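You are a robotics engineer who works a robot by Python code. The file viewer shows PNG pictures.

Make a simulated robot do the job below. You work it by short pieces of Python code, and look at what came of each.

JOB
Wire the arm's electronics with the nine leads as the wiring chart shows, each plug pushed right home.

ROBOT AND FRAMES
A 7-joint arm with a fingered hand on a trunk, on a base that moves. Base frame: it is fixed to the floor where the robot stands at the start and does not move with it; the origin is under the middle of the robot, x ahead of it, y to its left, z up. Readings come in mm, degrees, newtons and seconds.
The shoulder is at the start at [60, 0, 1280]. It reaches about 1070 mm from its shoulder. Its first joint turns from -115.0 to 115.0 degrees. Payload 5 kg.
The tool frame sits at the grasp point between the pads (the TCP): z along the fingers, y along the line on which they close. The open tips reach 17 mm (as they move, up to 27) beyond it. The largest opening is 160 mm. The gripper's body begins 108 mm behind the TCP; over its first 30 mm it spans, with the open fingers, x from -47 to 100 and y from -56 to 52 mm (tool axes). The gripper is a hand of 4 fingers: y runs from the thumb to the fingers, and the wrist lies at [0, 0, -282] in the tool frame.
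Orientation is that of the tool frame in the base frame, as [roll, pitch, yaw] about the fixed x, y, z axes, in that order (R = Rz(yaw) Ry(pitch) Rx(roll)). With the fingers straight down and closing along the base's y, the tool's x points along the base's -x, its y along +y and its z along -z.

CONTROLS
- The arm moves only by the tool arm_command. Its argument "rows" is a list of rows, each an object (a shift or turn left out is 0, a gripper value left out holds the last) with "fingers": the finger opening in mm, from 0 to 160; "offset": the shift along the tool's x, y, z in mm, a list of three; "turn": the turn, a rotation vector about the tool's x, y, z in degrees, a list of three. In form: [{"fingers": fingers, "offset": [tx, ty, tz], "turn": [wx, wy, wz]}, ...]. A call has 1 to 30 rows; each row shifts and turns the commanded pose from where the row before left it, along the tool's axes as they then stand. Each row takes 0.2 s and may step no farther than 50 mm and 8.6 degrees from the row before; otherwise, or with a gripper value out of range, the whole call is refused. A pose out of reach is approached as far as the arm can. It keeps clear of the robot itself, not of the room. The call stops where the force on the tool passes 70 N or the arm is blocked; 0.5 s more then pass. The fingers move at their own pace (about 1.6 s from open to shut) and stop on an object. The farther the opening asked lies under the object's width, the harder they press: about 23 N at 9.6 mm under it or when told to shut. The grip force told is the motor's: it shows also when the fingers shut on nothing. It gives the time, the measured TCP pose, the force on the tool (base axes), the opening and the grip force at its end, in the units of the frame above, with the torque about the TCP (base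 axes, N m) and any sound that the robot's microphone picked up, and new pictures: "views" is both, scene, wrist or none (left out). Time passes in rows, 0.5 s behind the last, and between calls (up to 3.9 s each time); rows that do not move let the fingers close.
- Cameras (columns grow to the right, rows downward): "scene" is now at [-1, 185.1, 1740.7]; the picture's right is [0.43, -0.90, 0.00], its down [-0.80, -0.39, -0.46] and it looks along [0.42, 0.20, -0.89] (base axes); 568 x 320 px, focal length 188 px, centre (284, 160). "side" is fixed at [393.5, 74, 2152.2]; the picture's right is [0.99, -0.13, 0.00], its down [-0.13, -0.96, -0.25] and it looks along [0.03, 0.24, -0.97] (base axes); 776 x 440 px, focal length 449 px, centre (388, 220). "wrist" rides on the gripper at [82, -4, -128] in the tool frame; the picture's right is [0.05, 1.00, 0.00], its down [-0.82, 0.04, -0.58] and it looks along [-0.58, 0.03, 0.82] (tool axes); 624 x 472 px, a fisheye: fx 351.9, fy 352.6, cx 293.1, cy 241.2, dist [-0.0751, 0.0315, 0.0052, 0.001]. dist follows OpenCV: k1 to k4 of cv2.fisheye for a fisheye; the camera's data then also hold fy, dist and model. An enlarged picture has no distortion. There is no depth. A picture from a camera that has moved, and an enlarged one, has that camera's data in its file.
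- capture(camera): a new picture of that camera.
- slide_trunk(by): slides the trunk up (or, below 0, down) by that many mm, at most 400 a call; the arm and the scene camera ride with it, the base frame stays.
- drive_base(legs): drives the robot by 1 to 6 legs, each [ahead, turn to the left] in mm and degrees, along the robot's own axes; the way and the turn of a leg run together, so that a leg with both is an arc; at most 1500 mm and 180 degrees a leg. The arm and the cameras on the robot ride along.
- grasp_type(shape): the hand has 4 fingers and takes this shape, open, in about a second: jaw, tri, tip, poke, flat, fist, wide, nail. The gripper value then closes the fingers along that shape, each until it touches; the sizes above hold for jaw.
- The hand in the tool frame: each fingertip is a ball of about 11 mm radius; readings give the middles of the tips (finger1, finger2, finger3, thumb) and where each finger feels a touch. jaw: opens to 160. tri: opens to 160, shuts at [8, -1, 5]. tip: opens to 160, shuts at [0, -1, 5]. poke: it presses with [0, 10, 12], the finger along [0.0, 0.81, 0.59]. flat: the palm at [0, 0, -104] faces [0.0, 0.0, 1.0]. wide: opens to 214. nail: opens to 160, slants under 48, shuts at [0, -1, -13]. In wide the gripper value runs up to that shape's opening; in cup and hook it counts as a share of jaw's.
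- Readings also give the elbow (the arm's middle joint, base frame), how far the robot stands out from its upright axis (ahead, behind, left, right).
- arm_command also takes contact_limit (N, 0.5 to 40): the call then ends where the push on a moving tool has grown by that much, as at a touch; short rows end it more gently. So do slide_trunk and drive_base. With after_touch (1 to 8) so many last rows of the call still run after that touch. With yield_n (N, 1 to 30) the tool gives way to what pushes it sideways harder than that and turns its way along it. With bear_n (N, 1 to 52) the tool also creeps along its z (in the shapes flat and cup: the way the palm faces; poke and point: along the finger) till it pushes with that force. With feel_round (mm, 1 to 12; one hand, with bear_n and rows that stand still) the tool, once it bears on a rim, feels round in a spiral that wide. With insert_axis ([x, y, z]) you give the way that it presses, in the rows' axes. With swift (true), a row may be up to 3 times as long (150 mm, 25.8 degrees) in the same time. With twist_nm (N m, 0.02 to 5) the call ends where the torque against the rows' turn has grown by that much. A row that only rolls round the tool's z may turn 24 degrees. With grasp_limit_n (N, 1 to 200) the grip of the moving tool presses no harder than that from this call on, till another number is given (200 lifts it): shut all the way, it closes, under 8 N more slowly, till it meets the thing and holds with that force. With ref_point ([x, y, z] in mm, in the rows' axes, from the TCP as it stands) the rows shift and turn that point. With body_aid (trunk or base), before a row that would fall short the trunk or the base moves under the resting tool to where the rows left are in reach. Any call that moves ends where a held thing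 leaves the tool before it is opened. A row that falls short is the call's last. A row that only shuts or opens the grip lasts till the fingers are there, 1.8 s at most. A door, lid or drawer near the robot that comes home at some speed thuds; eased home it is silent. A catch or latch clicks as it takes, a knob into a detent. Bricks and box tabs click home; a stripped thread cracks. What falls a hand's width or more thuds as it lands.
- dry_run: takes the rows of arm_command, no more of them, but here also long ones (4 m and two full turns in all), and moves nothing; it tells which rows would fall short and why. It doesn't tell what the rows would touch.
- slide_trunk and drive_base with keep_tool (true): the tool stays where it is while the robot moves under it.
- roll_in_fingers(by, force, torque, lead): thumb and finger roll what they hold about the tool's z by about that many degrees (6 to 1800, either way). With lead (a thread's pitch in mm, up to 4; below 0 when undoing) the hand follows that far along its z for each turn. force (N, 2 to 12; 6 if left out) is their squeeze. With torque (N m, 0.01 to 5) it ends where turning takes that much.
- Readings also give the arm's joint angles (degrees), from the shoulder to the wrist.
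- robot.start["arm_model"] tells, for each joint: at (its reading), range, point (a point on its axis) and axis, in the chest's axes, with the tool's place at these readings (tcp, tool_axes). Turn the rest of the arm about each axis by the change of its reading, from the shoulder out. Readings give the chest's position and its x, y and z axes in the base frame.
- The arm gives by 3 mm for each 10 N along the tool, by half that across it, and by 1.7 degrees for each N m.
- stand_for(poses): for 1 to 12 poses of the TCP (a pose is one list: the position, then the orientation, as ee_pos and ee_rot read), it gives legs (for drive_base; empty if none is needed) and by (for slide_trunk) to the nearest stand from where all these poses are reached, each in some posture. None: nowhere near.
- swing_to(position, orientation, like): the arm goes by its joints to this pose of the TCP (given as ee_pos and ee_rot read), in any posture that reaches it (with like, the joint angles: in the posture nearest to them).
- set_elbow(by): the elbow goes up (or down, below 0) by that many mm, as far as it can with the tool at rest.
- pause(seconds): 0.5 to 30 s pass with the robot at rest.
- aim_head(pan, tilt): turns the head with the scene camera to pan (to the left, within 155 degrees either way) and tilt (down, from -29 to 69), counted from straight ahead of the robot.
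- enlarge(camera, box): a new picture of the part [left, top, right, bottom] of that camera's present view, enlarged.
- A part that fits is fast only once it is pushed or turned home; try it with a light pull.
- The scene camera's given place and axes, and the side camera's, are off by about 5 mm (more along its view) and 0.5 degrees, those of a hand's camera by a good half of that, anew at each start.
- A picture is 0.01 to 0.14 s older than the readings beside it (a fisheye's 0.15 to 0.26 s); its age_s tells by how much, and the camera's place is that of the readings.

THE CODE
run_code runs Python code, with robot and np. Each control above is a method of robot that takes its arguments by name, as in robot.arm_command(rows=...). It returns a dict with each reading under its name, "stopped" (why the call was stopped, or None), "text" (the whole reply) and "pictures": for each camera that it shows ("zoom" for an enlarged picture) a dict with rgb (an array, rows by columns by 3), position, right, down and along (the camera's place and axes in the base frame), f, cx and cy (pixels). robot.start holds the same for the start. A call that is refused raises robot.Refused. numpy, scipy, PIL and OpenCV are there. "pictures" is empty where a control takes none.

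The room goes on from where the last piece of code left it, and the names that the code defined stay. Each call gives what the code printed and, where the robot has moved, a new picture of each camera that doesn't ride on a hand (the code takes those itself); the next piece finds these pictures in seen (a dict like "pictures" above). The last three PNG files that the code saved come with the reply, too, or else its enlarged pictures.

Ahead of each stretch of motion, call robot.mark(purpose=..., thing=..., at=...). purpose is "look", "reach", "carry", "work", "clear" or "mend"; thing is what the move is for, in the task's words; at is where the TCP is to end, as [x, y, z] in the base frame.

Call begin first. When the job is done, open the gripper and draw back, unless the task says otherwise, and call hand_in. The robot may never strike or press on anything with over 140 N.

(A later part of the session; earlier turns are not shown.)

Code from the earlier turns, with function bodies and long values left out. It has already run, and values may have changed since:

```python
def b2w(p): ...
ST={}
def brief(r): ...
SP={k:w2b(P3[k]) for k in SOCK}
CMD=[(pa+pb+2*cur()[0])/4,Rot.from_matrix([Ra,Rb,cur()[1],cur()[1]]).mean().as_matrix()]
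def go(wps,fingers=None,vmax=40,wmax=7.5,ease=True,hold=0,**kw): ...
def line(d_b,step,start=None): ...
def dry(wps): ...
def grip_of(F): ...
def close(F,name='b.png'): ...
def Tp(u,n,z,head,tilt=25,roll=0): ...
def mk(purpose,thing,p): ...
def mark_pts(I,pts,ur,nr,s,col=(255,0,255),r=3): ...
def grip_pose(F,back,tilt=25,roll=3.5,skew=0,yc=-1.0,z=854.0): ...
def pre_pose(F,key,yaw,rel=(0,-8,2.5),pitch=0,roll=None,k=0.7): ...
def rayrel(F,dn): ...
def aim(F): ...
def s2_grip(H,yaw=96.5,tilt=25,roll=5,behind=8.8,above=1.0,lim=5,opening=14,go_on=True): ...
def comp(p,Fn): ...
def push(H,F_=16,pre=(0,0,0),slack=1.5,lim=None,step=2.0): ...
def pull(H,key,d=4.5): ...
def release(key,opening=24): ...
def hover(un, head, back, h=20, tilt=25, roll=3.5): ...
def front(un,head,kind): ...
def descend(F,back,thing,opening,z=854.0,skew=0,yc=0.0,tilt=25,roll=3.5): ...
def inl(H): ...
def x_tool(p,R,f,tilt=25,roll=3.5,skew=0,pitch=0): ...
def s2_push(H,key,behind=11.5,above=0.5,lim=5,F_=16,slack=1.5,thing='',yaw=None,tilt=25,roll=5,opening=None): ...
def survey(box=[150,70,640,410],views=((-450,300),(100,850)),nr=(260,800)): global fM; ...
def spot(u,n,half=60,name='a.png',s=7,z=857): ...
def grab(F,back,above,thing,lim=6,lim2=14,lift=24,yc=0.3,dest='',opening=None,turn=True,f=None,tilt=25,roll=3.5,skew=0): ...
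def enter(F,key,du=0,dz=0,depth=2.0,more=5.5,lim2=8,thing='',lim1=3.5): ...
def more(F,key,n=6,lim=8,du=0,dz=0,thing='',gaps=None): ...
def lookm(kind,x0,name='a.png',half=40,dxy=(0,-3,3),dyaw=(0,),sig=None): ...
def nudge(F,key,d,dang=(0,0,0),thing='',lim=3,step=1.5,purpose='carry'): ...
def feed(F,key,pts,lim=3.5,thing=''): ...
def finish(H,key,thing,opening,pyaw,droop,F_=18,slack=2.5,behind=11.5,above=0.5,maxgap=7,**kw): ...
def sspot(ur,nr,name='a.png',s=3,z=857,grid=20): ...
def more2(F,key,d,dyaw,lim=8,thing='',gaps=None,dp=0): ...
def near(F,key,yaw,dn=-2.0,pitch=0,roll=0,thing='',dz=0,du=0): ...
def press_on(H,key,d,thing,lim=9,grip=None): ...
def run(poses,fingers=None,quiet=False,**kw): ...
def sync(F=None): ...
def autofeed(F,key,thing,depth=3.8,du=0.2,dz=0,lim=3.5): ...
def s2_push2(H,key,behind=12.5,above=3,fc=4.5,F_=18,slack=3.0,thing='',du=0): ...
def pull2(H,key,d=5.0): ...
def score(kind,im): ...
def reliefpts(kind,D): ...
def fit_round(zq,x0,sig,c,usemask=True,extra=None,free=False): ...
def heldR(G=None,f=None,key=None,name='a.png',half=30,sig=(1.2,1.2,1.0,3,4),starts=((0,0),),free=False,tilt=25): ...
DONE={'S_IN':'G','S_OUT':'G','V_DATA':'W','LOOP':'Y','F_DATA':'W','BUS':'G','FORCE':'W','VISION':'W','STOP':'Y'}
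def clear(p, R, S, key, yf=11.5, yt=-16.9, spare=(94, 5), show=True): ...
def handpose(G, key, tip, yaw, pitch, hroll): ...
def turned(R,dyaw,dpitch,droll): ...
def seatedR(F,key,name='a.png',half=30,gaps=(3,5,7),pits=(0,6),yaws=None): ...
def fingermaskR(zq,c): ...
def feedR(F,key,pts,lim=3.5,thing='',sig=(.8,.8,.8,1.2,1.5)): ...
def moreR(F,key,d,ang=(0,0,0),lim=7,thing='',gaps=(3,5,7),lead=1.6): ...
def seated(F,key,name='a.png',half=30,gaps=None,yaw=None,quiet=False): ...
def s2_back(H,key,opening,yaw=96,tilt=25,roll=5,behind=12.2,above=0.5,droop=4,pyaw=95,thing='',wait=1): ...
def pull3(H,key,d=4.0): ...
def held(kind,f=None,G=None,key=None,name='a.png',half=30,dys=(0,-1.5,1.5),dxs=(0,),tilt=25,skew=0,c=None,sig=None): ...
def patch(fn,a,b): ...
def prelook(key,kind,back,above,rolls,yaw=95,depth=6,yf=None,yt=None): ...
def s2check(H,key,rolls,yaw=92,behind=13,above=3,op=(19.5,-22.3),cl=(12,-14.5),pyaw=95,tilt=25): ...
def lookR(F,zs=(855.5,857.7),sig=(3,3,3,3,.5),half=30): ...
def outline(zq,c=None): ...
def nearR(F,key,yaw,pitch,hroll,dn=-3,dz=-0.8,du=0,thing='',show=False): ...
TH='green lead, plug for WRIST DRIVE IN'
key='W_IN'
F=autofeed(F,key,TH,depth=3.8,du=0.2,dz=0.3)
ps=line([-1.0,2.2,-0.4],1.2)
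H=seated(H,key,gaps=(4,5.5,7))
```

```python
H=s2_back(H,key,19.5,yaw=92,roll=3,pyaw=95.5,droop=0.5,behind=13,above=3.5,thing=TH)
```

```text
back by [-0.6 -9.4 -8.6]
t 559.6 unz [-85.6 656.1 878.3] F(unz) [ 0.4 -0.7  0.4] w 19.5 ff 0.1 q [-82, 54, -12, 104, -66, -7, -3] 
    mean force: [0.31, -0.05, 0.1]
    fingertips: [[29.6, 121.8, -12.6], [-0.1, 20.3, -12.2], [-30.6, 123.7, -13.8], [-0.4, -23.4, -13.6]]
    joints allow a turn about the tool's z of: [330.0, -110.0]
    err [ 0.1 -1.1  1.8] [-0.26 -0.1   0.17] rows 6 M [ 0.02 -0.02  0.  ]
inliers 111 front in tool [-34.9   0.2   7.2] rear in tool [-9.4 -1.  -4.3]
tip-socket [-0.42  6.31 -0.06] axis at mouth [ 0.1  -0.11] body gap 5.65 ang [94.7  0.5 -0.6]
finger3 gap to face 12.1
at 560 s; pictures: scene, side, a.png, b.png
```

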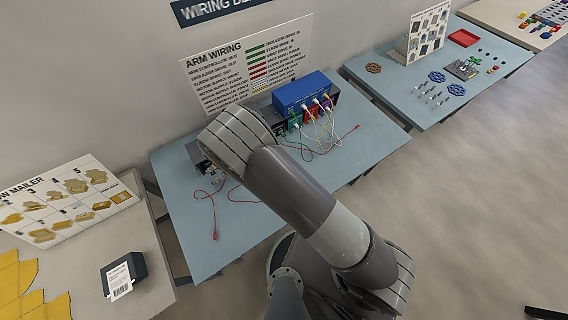

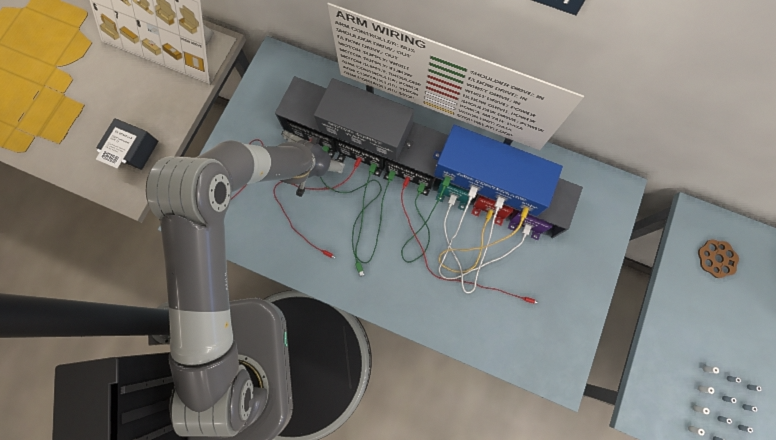

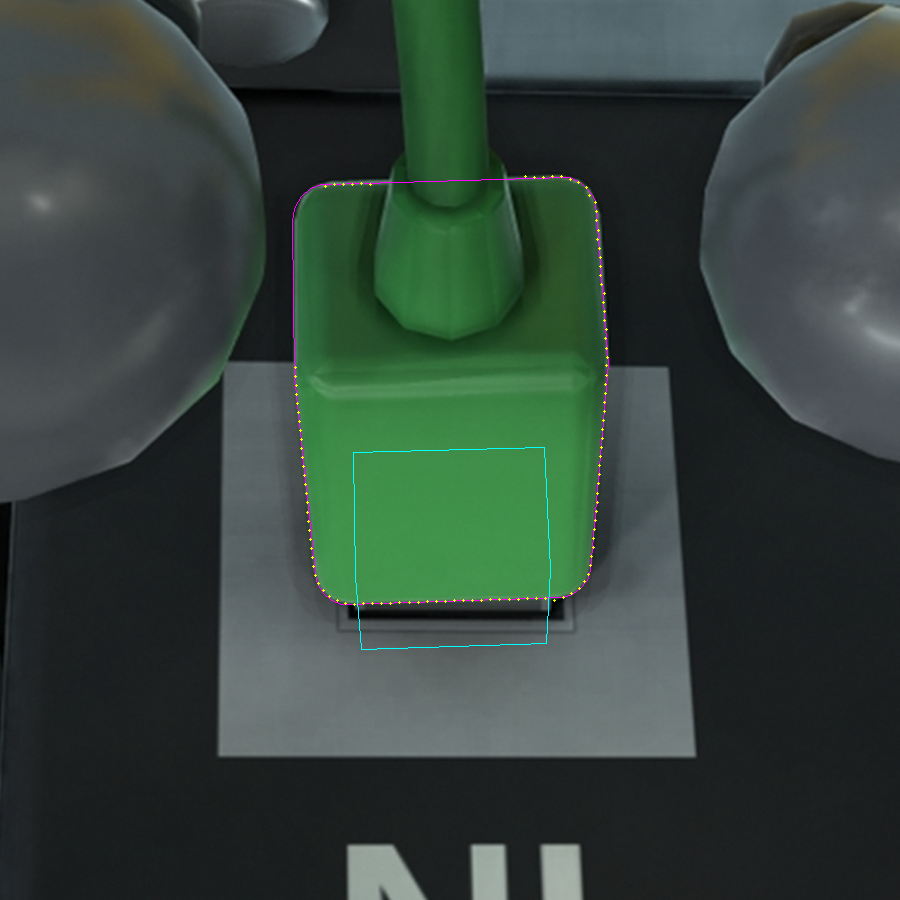

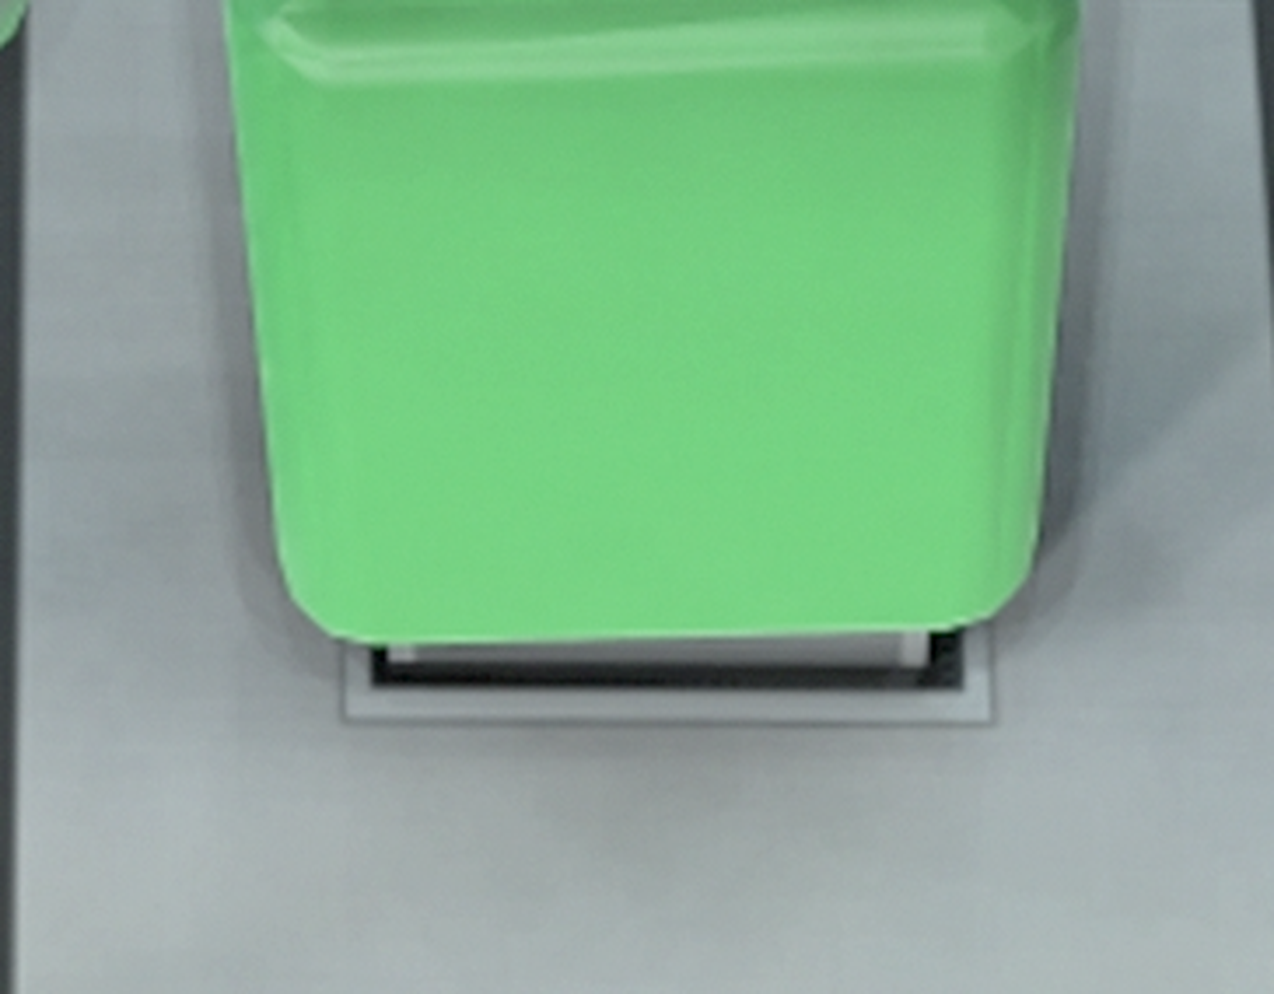

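```python
H=s2_push2(H,key,above=3.3,thing=TH,du=0.4)
print(H['snap'])
if H['snap']: H=pull2(H,key)
```

```text
shift [-0.2 -0.4 -0.7] straighten [-3.1  0.   0.9] gap 5.6
closed 4.0 0.1 [[30.2, 123.6, -15.6], [0.2, 11.9, -12.2], [-30.2, 124.7, -15.1], [0.0, -15.4, -14.0]] None
t 563.5 unz [-84.  664.4 877.7] F(unz) [  0.9 -13.1  -1.2] w 5.1 ff 0.1 q [-76, 54, -5, 102, -72, -2, -4] 
    fingertips: [[30.2, 123.6, -15.6], [0.0, 12.2, -12.5], [-30.2, 124.7, -15.1], [0.7, -15.0, -15.1]]
    touch: [-, -, -, [-7.9, -6.1, -3.1]]
    joints allow a turn about the tool's z of: [340.0, -170.0]
    heard: snap
    err [ 3.9 -6.2 -0. ] [-0.36 -0.19  0.03] rows 10 M [ 0.06  0.02 -0.13]
inliers 49 front in tool [-32.4  -0.3   5.3] rear in tool [-7.4 -0.5 -7.3]
tip-socket [-0.39 11.5  -0.39] axis at mouth [0.13 0.03] body gap 0.48 ang [92.6 -2.1 -0.1]
finger3 gap to face 4.4
True
pinch 0.0 2.8 [-1.5  1.5  0.9]
t 565.5 unz [-84.4 659.4 878. ] F(unz) [-1.2  5.  -0.1] w 0.0 ff 5.0 q [-82, 54, -12, 104, -70, -7, 2] 
    mean force: [1.35, 4.29, 0.33]
    fingertips: [[31.1, 101.0, 2.1], [0.5, 8.7, -11.1], [-29.9, 99.8, 1.8], [-0.2, -12.1, -14.3]]
    touch: [-, [-6.2, 2.5, -2.9], -, [-7.1, -3.6, -2.5]]
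    joints allow a turn about the tool's z of: [330.0, -110.0]
    err [0.9 0.4 0.3] [-0.26 -0.1   0.17] rows 4 M [-0.02  0.01  0.  ]
inliers 51 front in tool [-37.1   1.    8.3] rear in tool [-11.9   0.5  -3.9]
tip-socket [-0.45 11.51 -0.23] axis at mouth [ 0.23 -0.02] body gap 0.46 ang [93.4 -1.   0.1]
finger3 gap to face 2.6
at 566 s; pictures: scene, side, b.png, a.png
```

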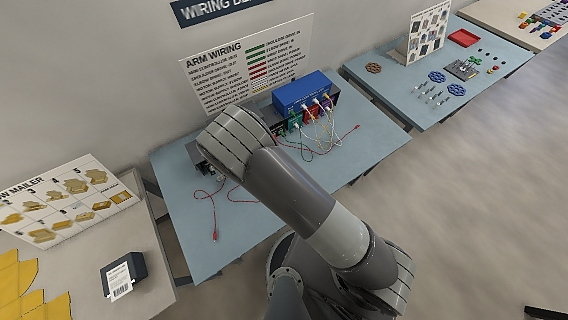

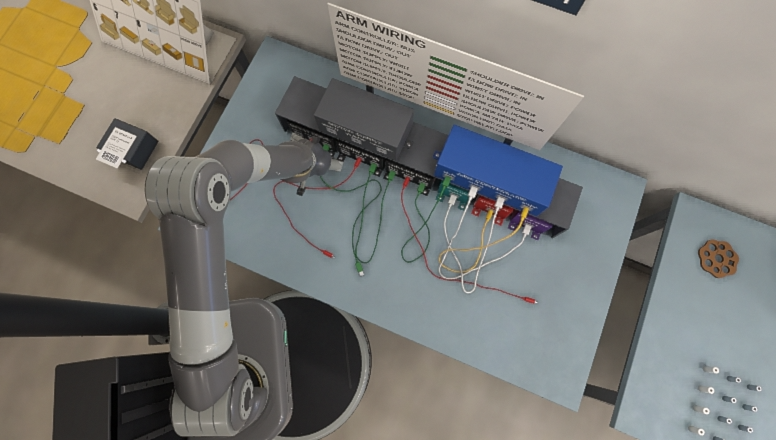

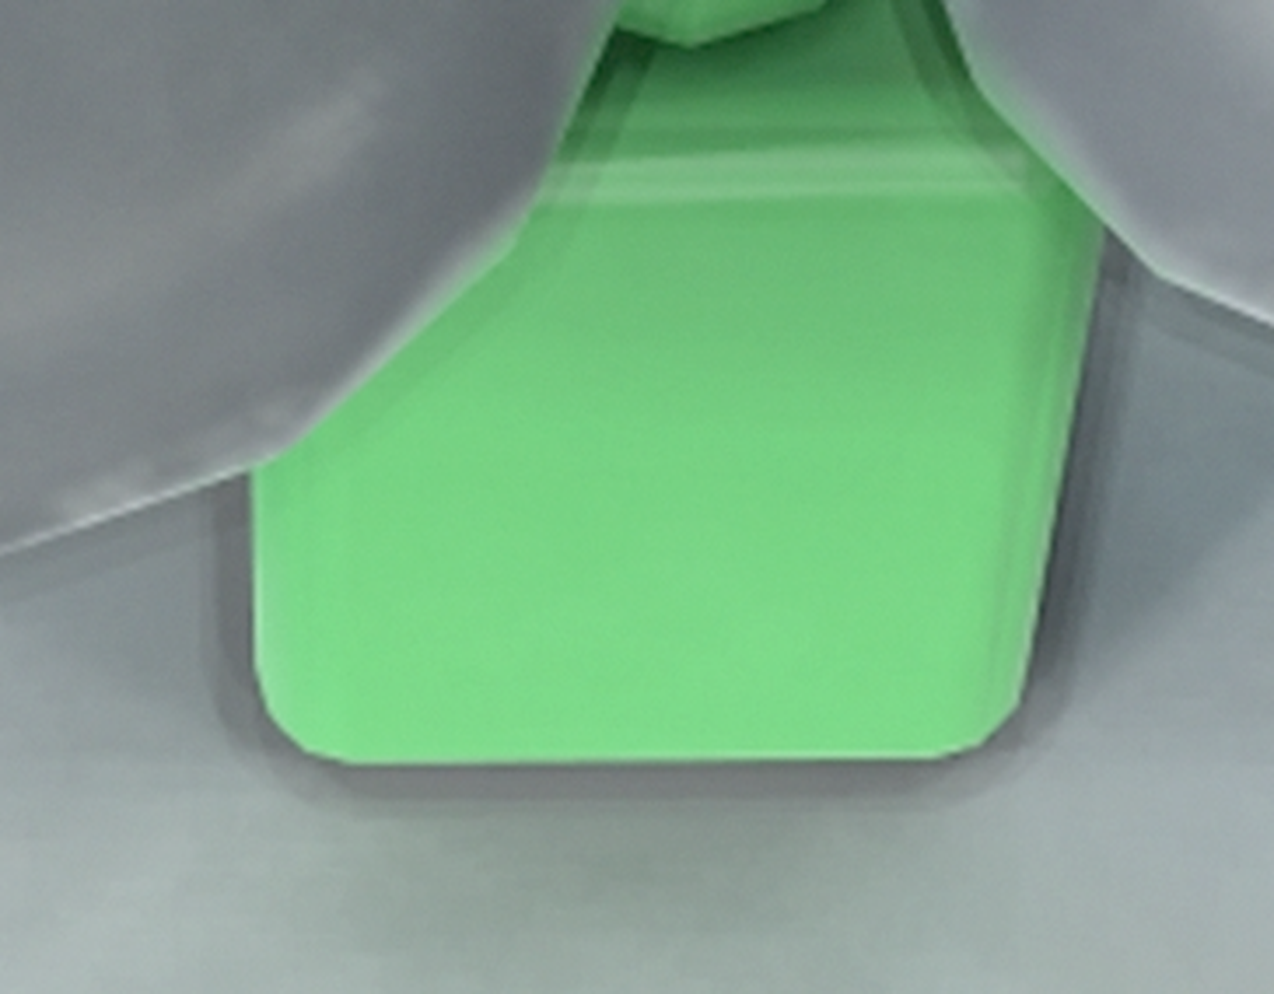

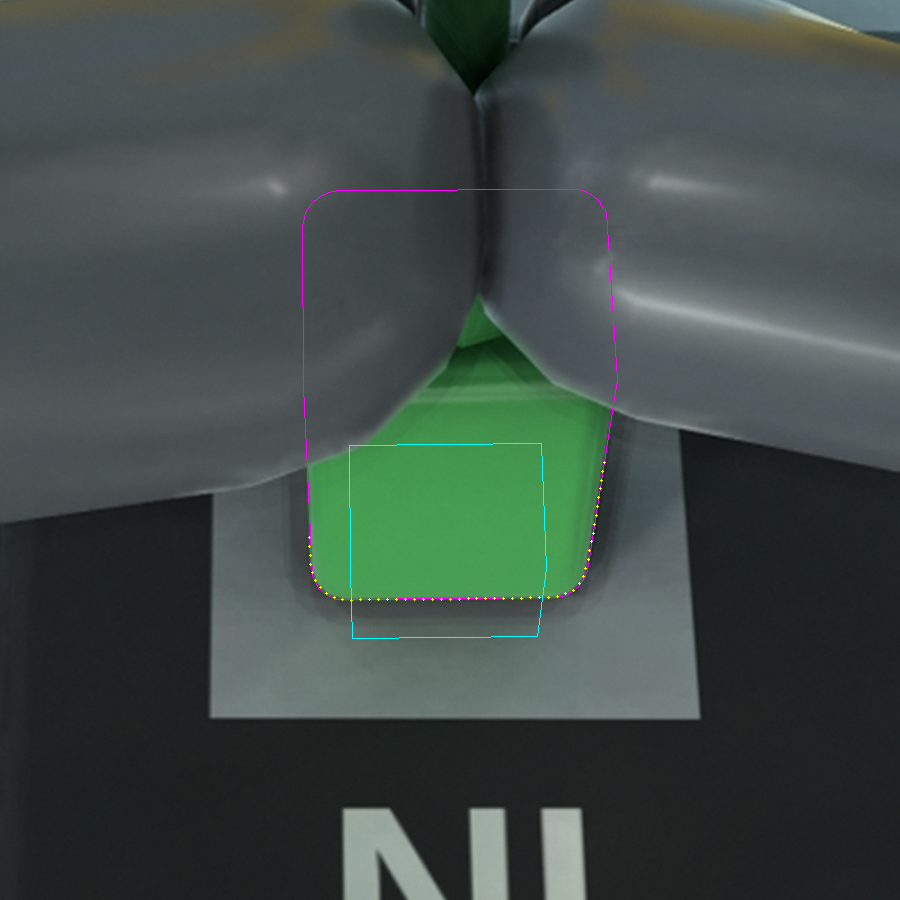

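```python
release('WRIST DRIVE IN',21)
H=seated(H,key,gaps=(0.3,2.5),yaw=91); DONE['W_IN']='G'
brief(ST)
survey(views=((-220,380),),nr=(300,760))
zc=spot(150,410,55,'c.png',8)
```

```text
inliers 92 front in tool [-39.9  -2.2  32.7] rear in tool [-14.5  -2.7  21.1]
tip-socket [-0.38 11.66  0.03] axis at mouth [ 0.24 -0.02] body gap 0.32 ang [93.1  0.2  0.3]
finger3 gap to face 23.2
t 567.8 unz [-86.7 645.6 898.3] F(unz) [-0.   0.7  0.8] w 19.4 ff 0.0 q [-83, 50, -12, 107, -70, -6, 1] 
    fingertips: [[30.7, 124.4, -15.0], [-0.2, 21.0, -11.7], [-30.0, 125.1, -15.0], [-0.3, -22.9, -13.7]]
    joints allow a turn about the tool's z of: [330.0, -110.0]
at 568 s; pictures: scene, side, a.png, b.png, c.png
```

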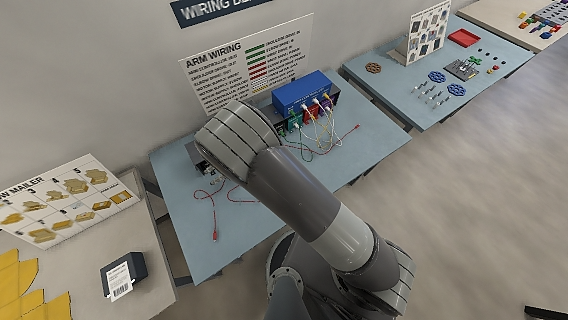

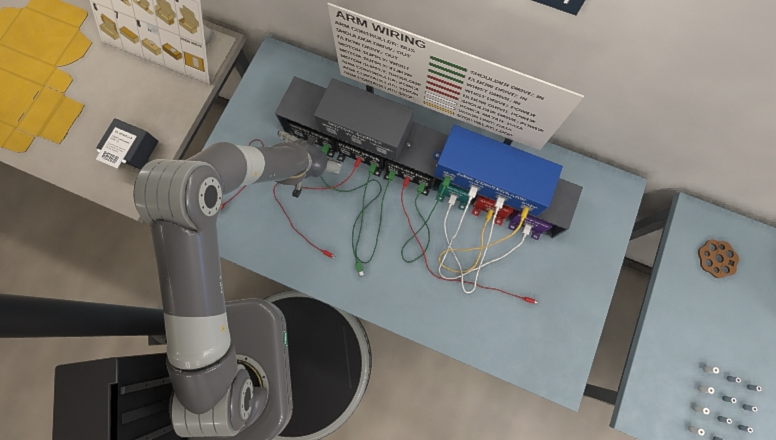

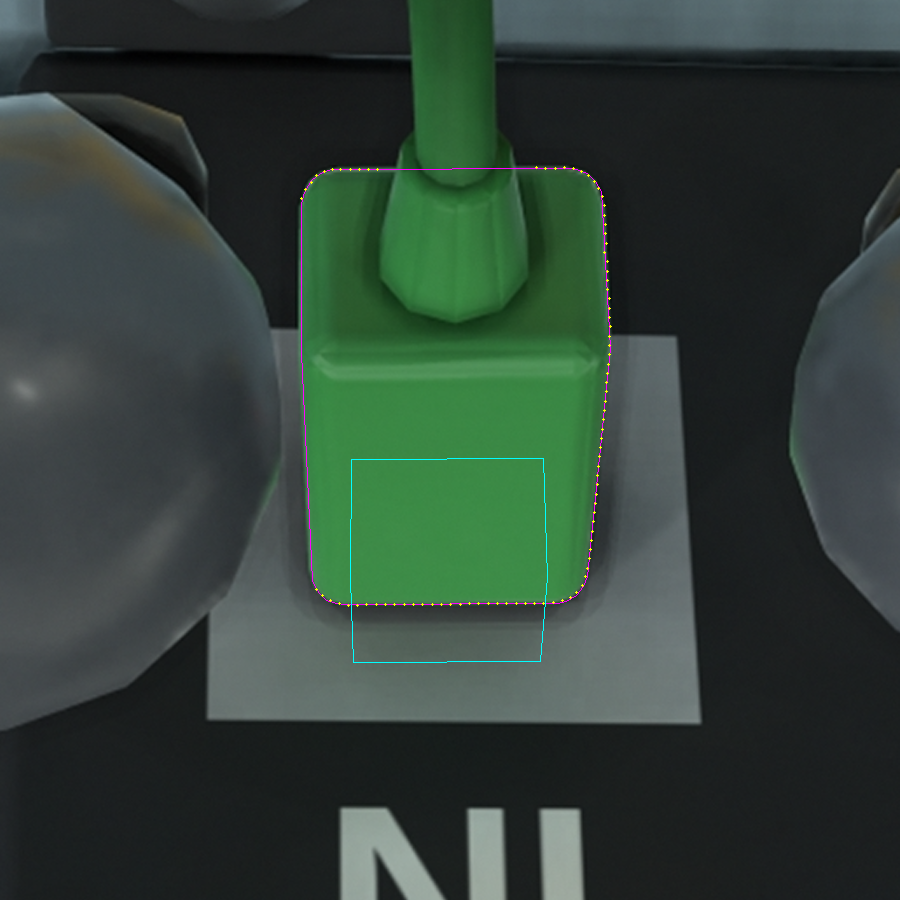

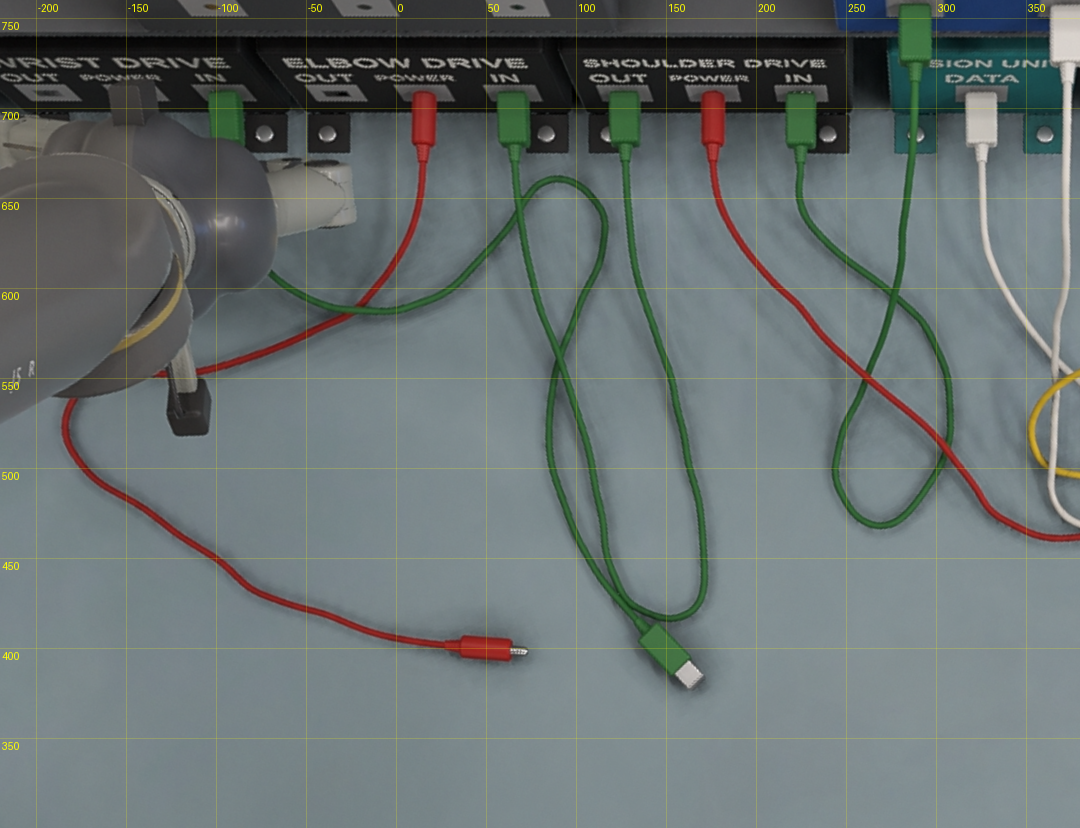

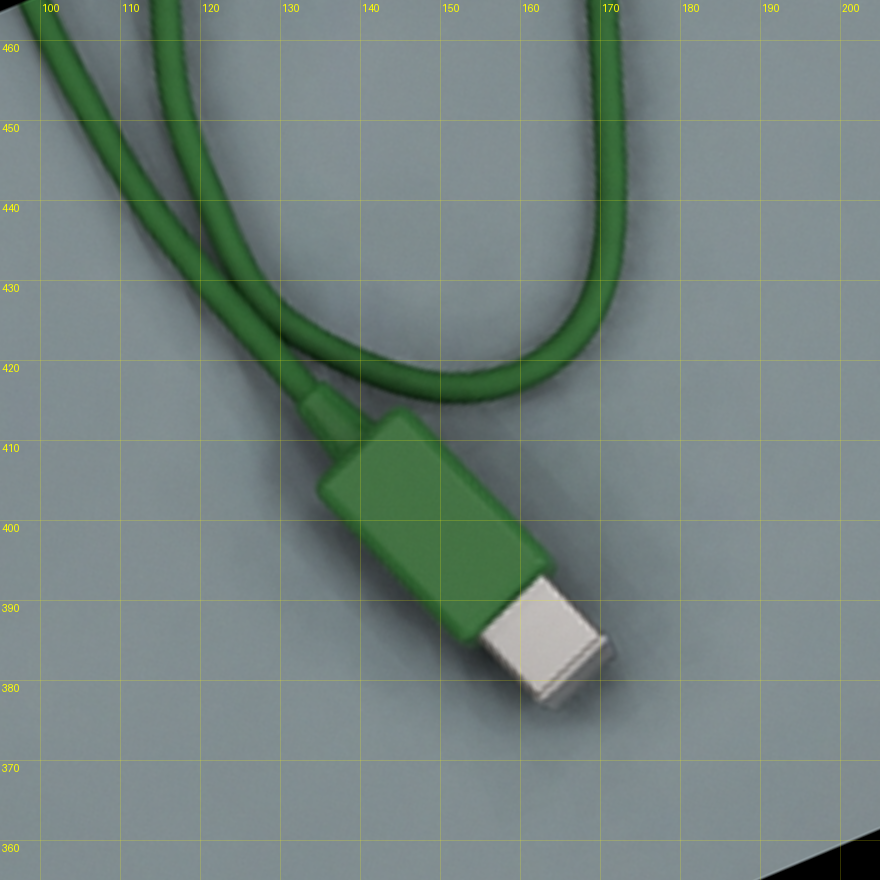

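```python
sync(H)
TH='green lead, plug for ELBOW DRIVE OUT'; key='E_OUT'
un,hd=(149.3,399),313.5
hv=hover(un,hd,25,roll=2.6)
w=[Tp(-76,600,940,104),Tp(-20,530,965,165),Tp(60,460,955,235),Tp(131,418,912,303,roll=2),hv]
w2=[Tp(135,410,915,305),Tp(85,400,945,255),Tp(10,440,948,195),Tp(-32,530,936,130),Tp(-27,616,910,98),Tp(-24,652,890,95)]
r=dry(w+w2)
prelook('E_OUT','G',26,0.4,(1.5,2.5,3.5),yaw=94.5,yf=13.5,yt=-18.2)
if 'every row' in r['text']:
    mk('reach',TH,hv[0]); r=go(w,fingers=22,vmax=40,wmax=8,hold=2)
    F=lookm('G',front(un,hd,'G'))
```

```text
every row is in reach

E_OUT roll 1.5 {'thumb': 0.9, 'finger': 11.9, 'spare': 1.8, 'th_cable': 1.8, 'fi_cable': 15.1, 'face': -0.5, 'table': 10.3}
E_OUT roll 2.5 {'thumb': 0.3, 'finger': 12.3, 'spare': 2.9, 'th_cable': 1.1, 'fi_cable': 15.7, 'face': -0.5, 'table': 11.9}
E_OUT roll 3.5 {'thumb': -0.3, 'finger': 12.8, 'spare': 4.1, 'th_cable': 0.3, 'fi_cable': 16.4, 'face': -0.5, 'table': 13.6}
t 574.8 unz [139.2 408.8 875.4] F(unz) [-0.1 -0.5 -1.1] w 21.4 ff 0.0 q [-92, 58, -36, 116, -146, -40, -139] 
    mean force: [-0.12, 0.08, -0.09]
    fingertips: [[30.7, 124.4, -15.0], [0.7, 21.9, -11.2], [-30.0, 125.1, -15.0], [0.0, -24.3, -13.9]]
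    joints allow a turn about the tool's z of: [130.0, -40.0]
    err [-1.2  0.4  1.4] [-0.14 -0.04 -0.1 ] rows 32 M [ 0.01 -0.01 -0.02]
inl 174 x [159.9 389.4 857.8 314.   -0.4   0.2] tcp [138.3 409.9 875.3] back 29.8 y at grip 0.7
at 575 s; pictures: scene, side, a.png
```

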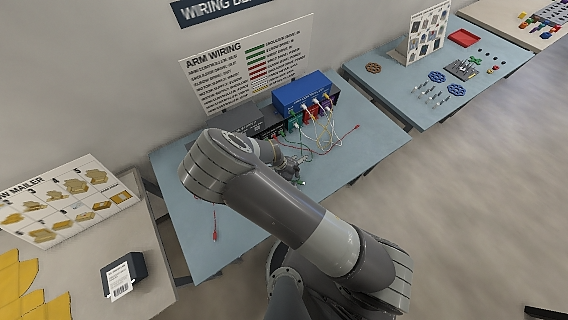

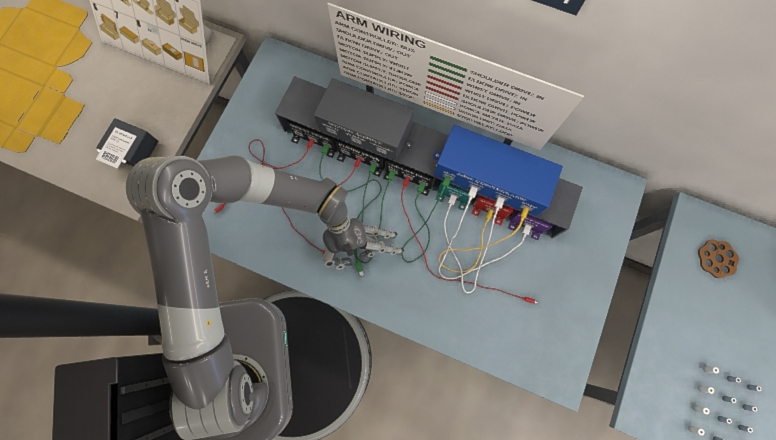

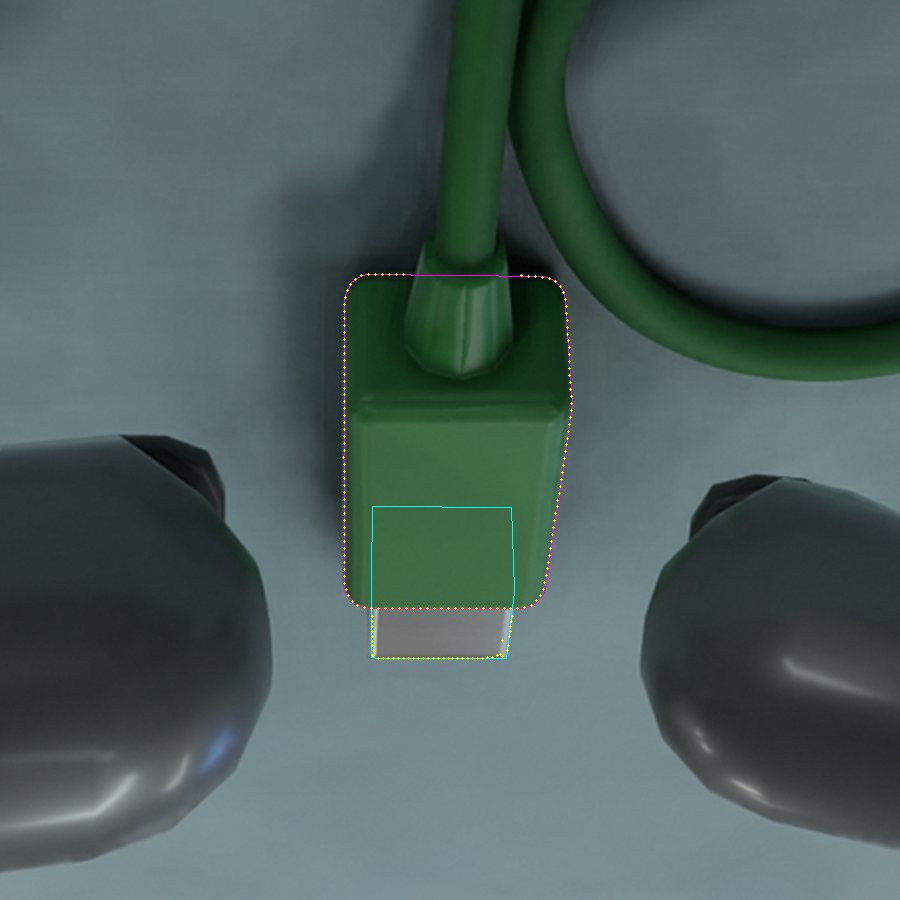

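```python
sync(F)
F=descend(F,25,TH,22,z=858.5,roll=2.8,yc=-0.3)
```

```text
t 576.0 unz [143.5 407.  856.7] F(unz) [ 0.2  0.5 -0.4] w 21.4 ff 0.0 q [-90, 60, -35, 115, -146, -38, -141] 
    fingertips: [[30.7, 124.4, -15.0], [0.7, 21.9, -11.2], [-30.0, 125.1, -15.0], [0.0, -24.3, -13.9]]
    joints allow a turn about the tool's z of: [140.0, -40.0]
    err [ 0.3 -0.1 -1.8] [-0.35  0.03 -0.01] rows 5 M [0.02 0.01 0.  ]
G fit [159.32 389.05 855.88 313.94  -0.51   0.31] sd [0.22 0.21 0.16 0.16 0.19 0.3 ] n 174 med 0.32
tcp cam [143.4 406.1 857.4] front in tool [-20.5  -0.5  11.3] axis in tool [-0.902 -0.003  0.432]
back 23.4 y at grip -0.4 axis above tcp -1.6
at 576 s; pictures: scene, side, a.png
```

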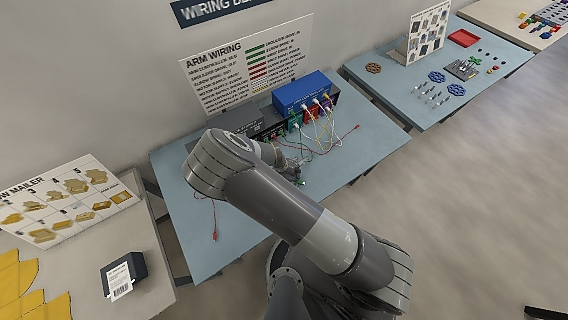

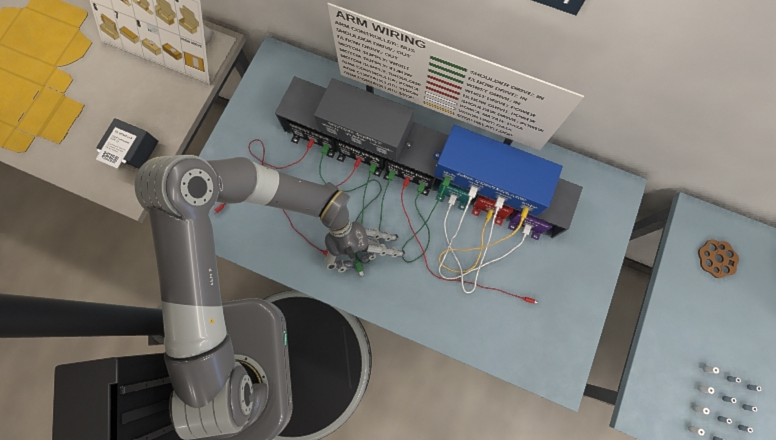

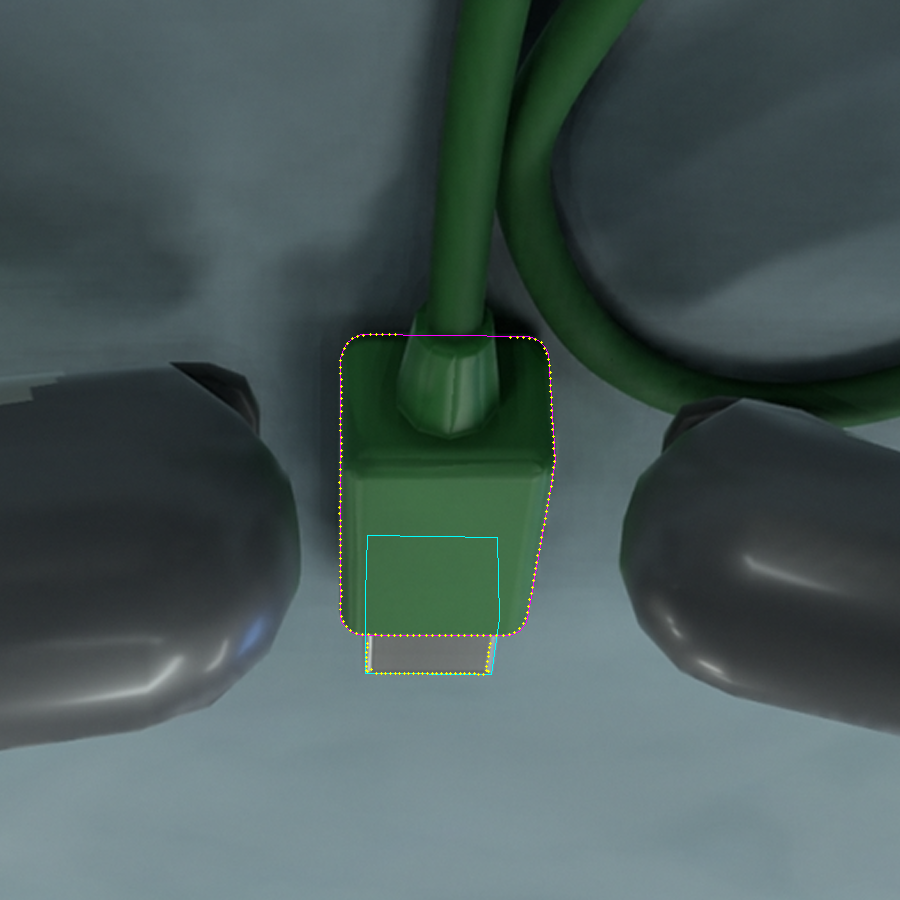

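```python
F=grab(F,24.5,0.1,TH,lim=6,lim2=14,roll=2.8,yc=-0.3)
```

```text
shift [-0.9  0.7 -1.7]
down [143.  406.4 855.9] [0.5 0.8 0.4] None None
shut 8.9 5.3 [[30.2, 116.2, -7.4], [0.0, 13.9, -11.8], [-30.4, 107.8, -2.2], [0.5, -18.7, -14.5]] [[33.7, 116.4, -0.8], [-1.6, 6.0, -3.9], None, [-1.3, -9.9, -4.0]]
t 580.3 unz [143.4 406.6 880.4] F(unz) [ 0.6 -0.6  0. ] w 6.7 ff 14.0 q [-92, 57, -36, 117, -146, -39, -140] 
    fingertips: [[29.6, 96.9, 3.9], [-0.4, 13.8, -11.5], [-29.6, 96.0, 4.3], [-0.2, -18.3, -13.7]]
    touch: [-, [-3.4, 6.9, -1.5], -, [-2.8, -9.1, -1.8]]
    joints allow a turn about the tool's z of: [130.0, -40.0]
    err [ 1.1 -1.2 -0.4] [-0.    0.11 -0.05] rows 3 M [ 0.   -0.02  0.03]
inl 87 x [160.8 385.8 880.2 -47.7  -0.2  -1. ] Lc 9.0 front in tool [-23.4  -1.7  11.4] axis in tool [-0.905 -0.03   0.423]
at 580 s; pictures: scene, side, a.png
```

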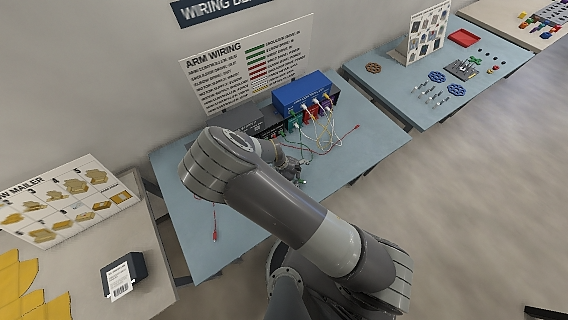

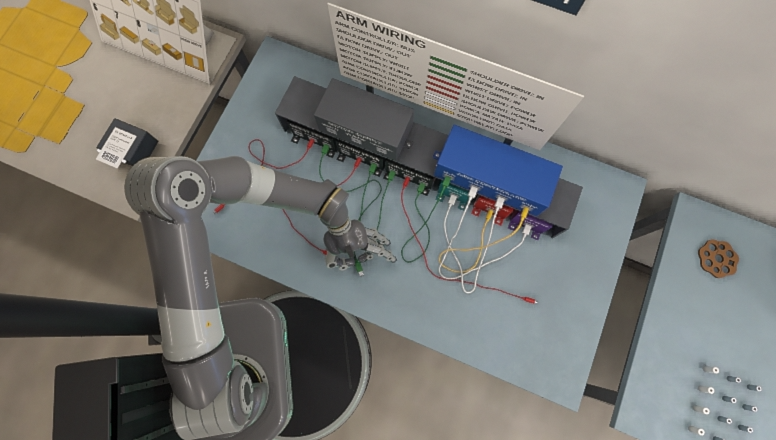

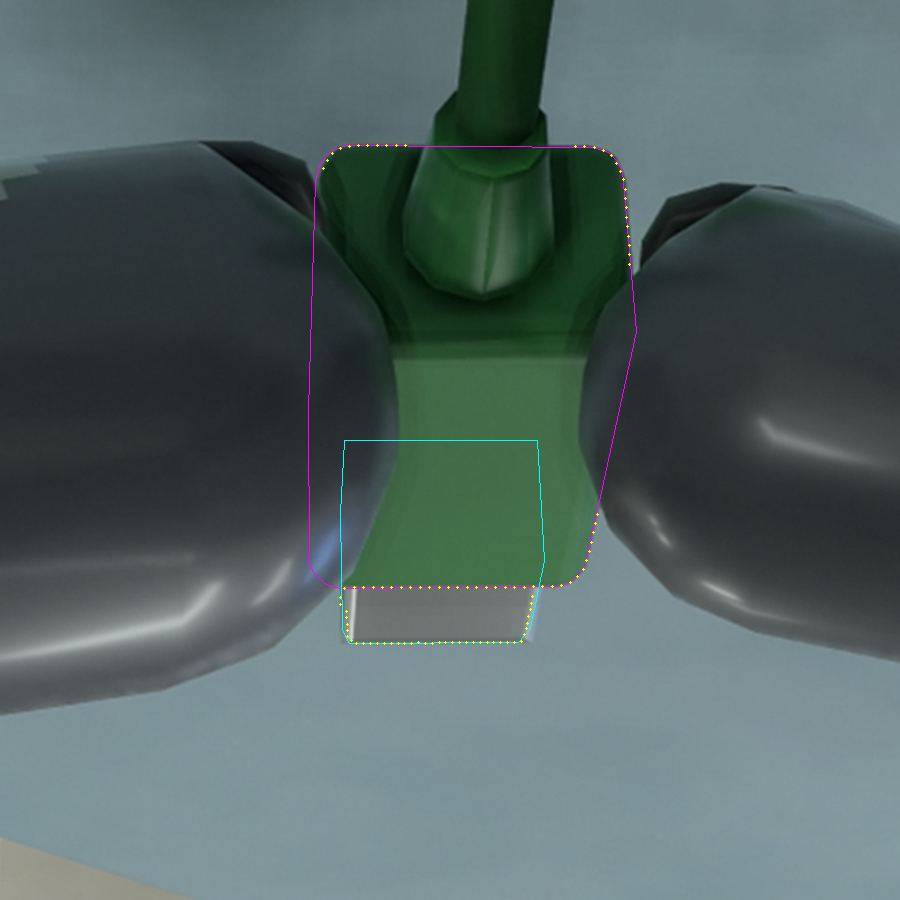

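```python
G=grip_of(F)
t,Rt=pre_pose(F,key,93.8,(1.0,-11,6.5),roll=-0.7,k=0.3)
clear(t,Rt,SP[key],key,yf=13.7,yt=-18.3)
w=[Tp(135,404,915,304),Tp(85,395,946,255),Tp(10,436,950,195),Tp(-32,528,940,130),Tp(-26,616,914,98,roll=2.5),(t,Rt)]
r=dry(w)
if 'every row' in r['text']:
    mk('carry',TH,t); r=go(w,vmax=30,wmax=7.5,hold=3,fingers=0)
    F=held('G',G=G,key=key,dys=(0,1,-1)); close(F); clear(*F['tcp'],F['S'],key,yf=13.7,yt=-18.3)
```

```text
{'thumb': 17.2, 'finger': 28.0, 'spare': 8.1, 'th_cable': 8.1, 'fi_cable': 20.3, 'face': 17.8, 'table': 20.1}
every row is in reach

t 587.9 unz [-22.5 646.2 890.8] F(unz) [-0.2  0.3 -0.2] w 6.7 ff 13.6 q [-81, 52, -19, 109, -65, -18, -5] 
    mean force: [0.27, 0.18, -0.34]
    fingertips: [[30.3, 96.4, 3.6], [-0.4, 13.8, -11.5], [-30.3, 95.5, 4.2], [-0.2, -18.3, -13.7]]
    touch: [-, [-3.3, 7.4, -1.9], -, [-4.2, -8.6, -2.4]]
    joints allow a turn about the tool's z of: [350.0, -130.0]
    err [ 0.7 -3.4 -2.8] [-0.01 -0.01  0.02] rows 35 M [ 0.03 -0.04  0.03]
inl 73 x [-24.1 673.4 891.3  93.4   1.8  -0.4] Lc 10.0 front in tool [-24.2  -1.8  11.3] axis in tool [-0.919 -0.038  0.392]
socket E_OUT [-25.81 697.67 887.08  13.1    9.1 ] d [-0.37 -0.51  0.48] n 59 med 0.28
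tip-socket [  1.02 -12.31   4.56] axis at mouth [0.3  4.94] body gap 24.28 ang [93.4  1.8 -0.4]
finger3 gap to face 20.3
sight error u,z [-0.62 -1.71] tip n -12.3
{'thumb': 17.8, 'finger': 29.2, 'spare': 6.3, 'th_cable': 5.3, 'fi_cable': 18.6, 'face': 20.6, 'table': 17.3}
at 588 s; pictures: scene, side, a.png, b.png
```

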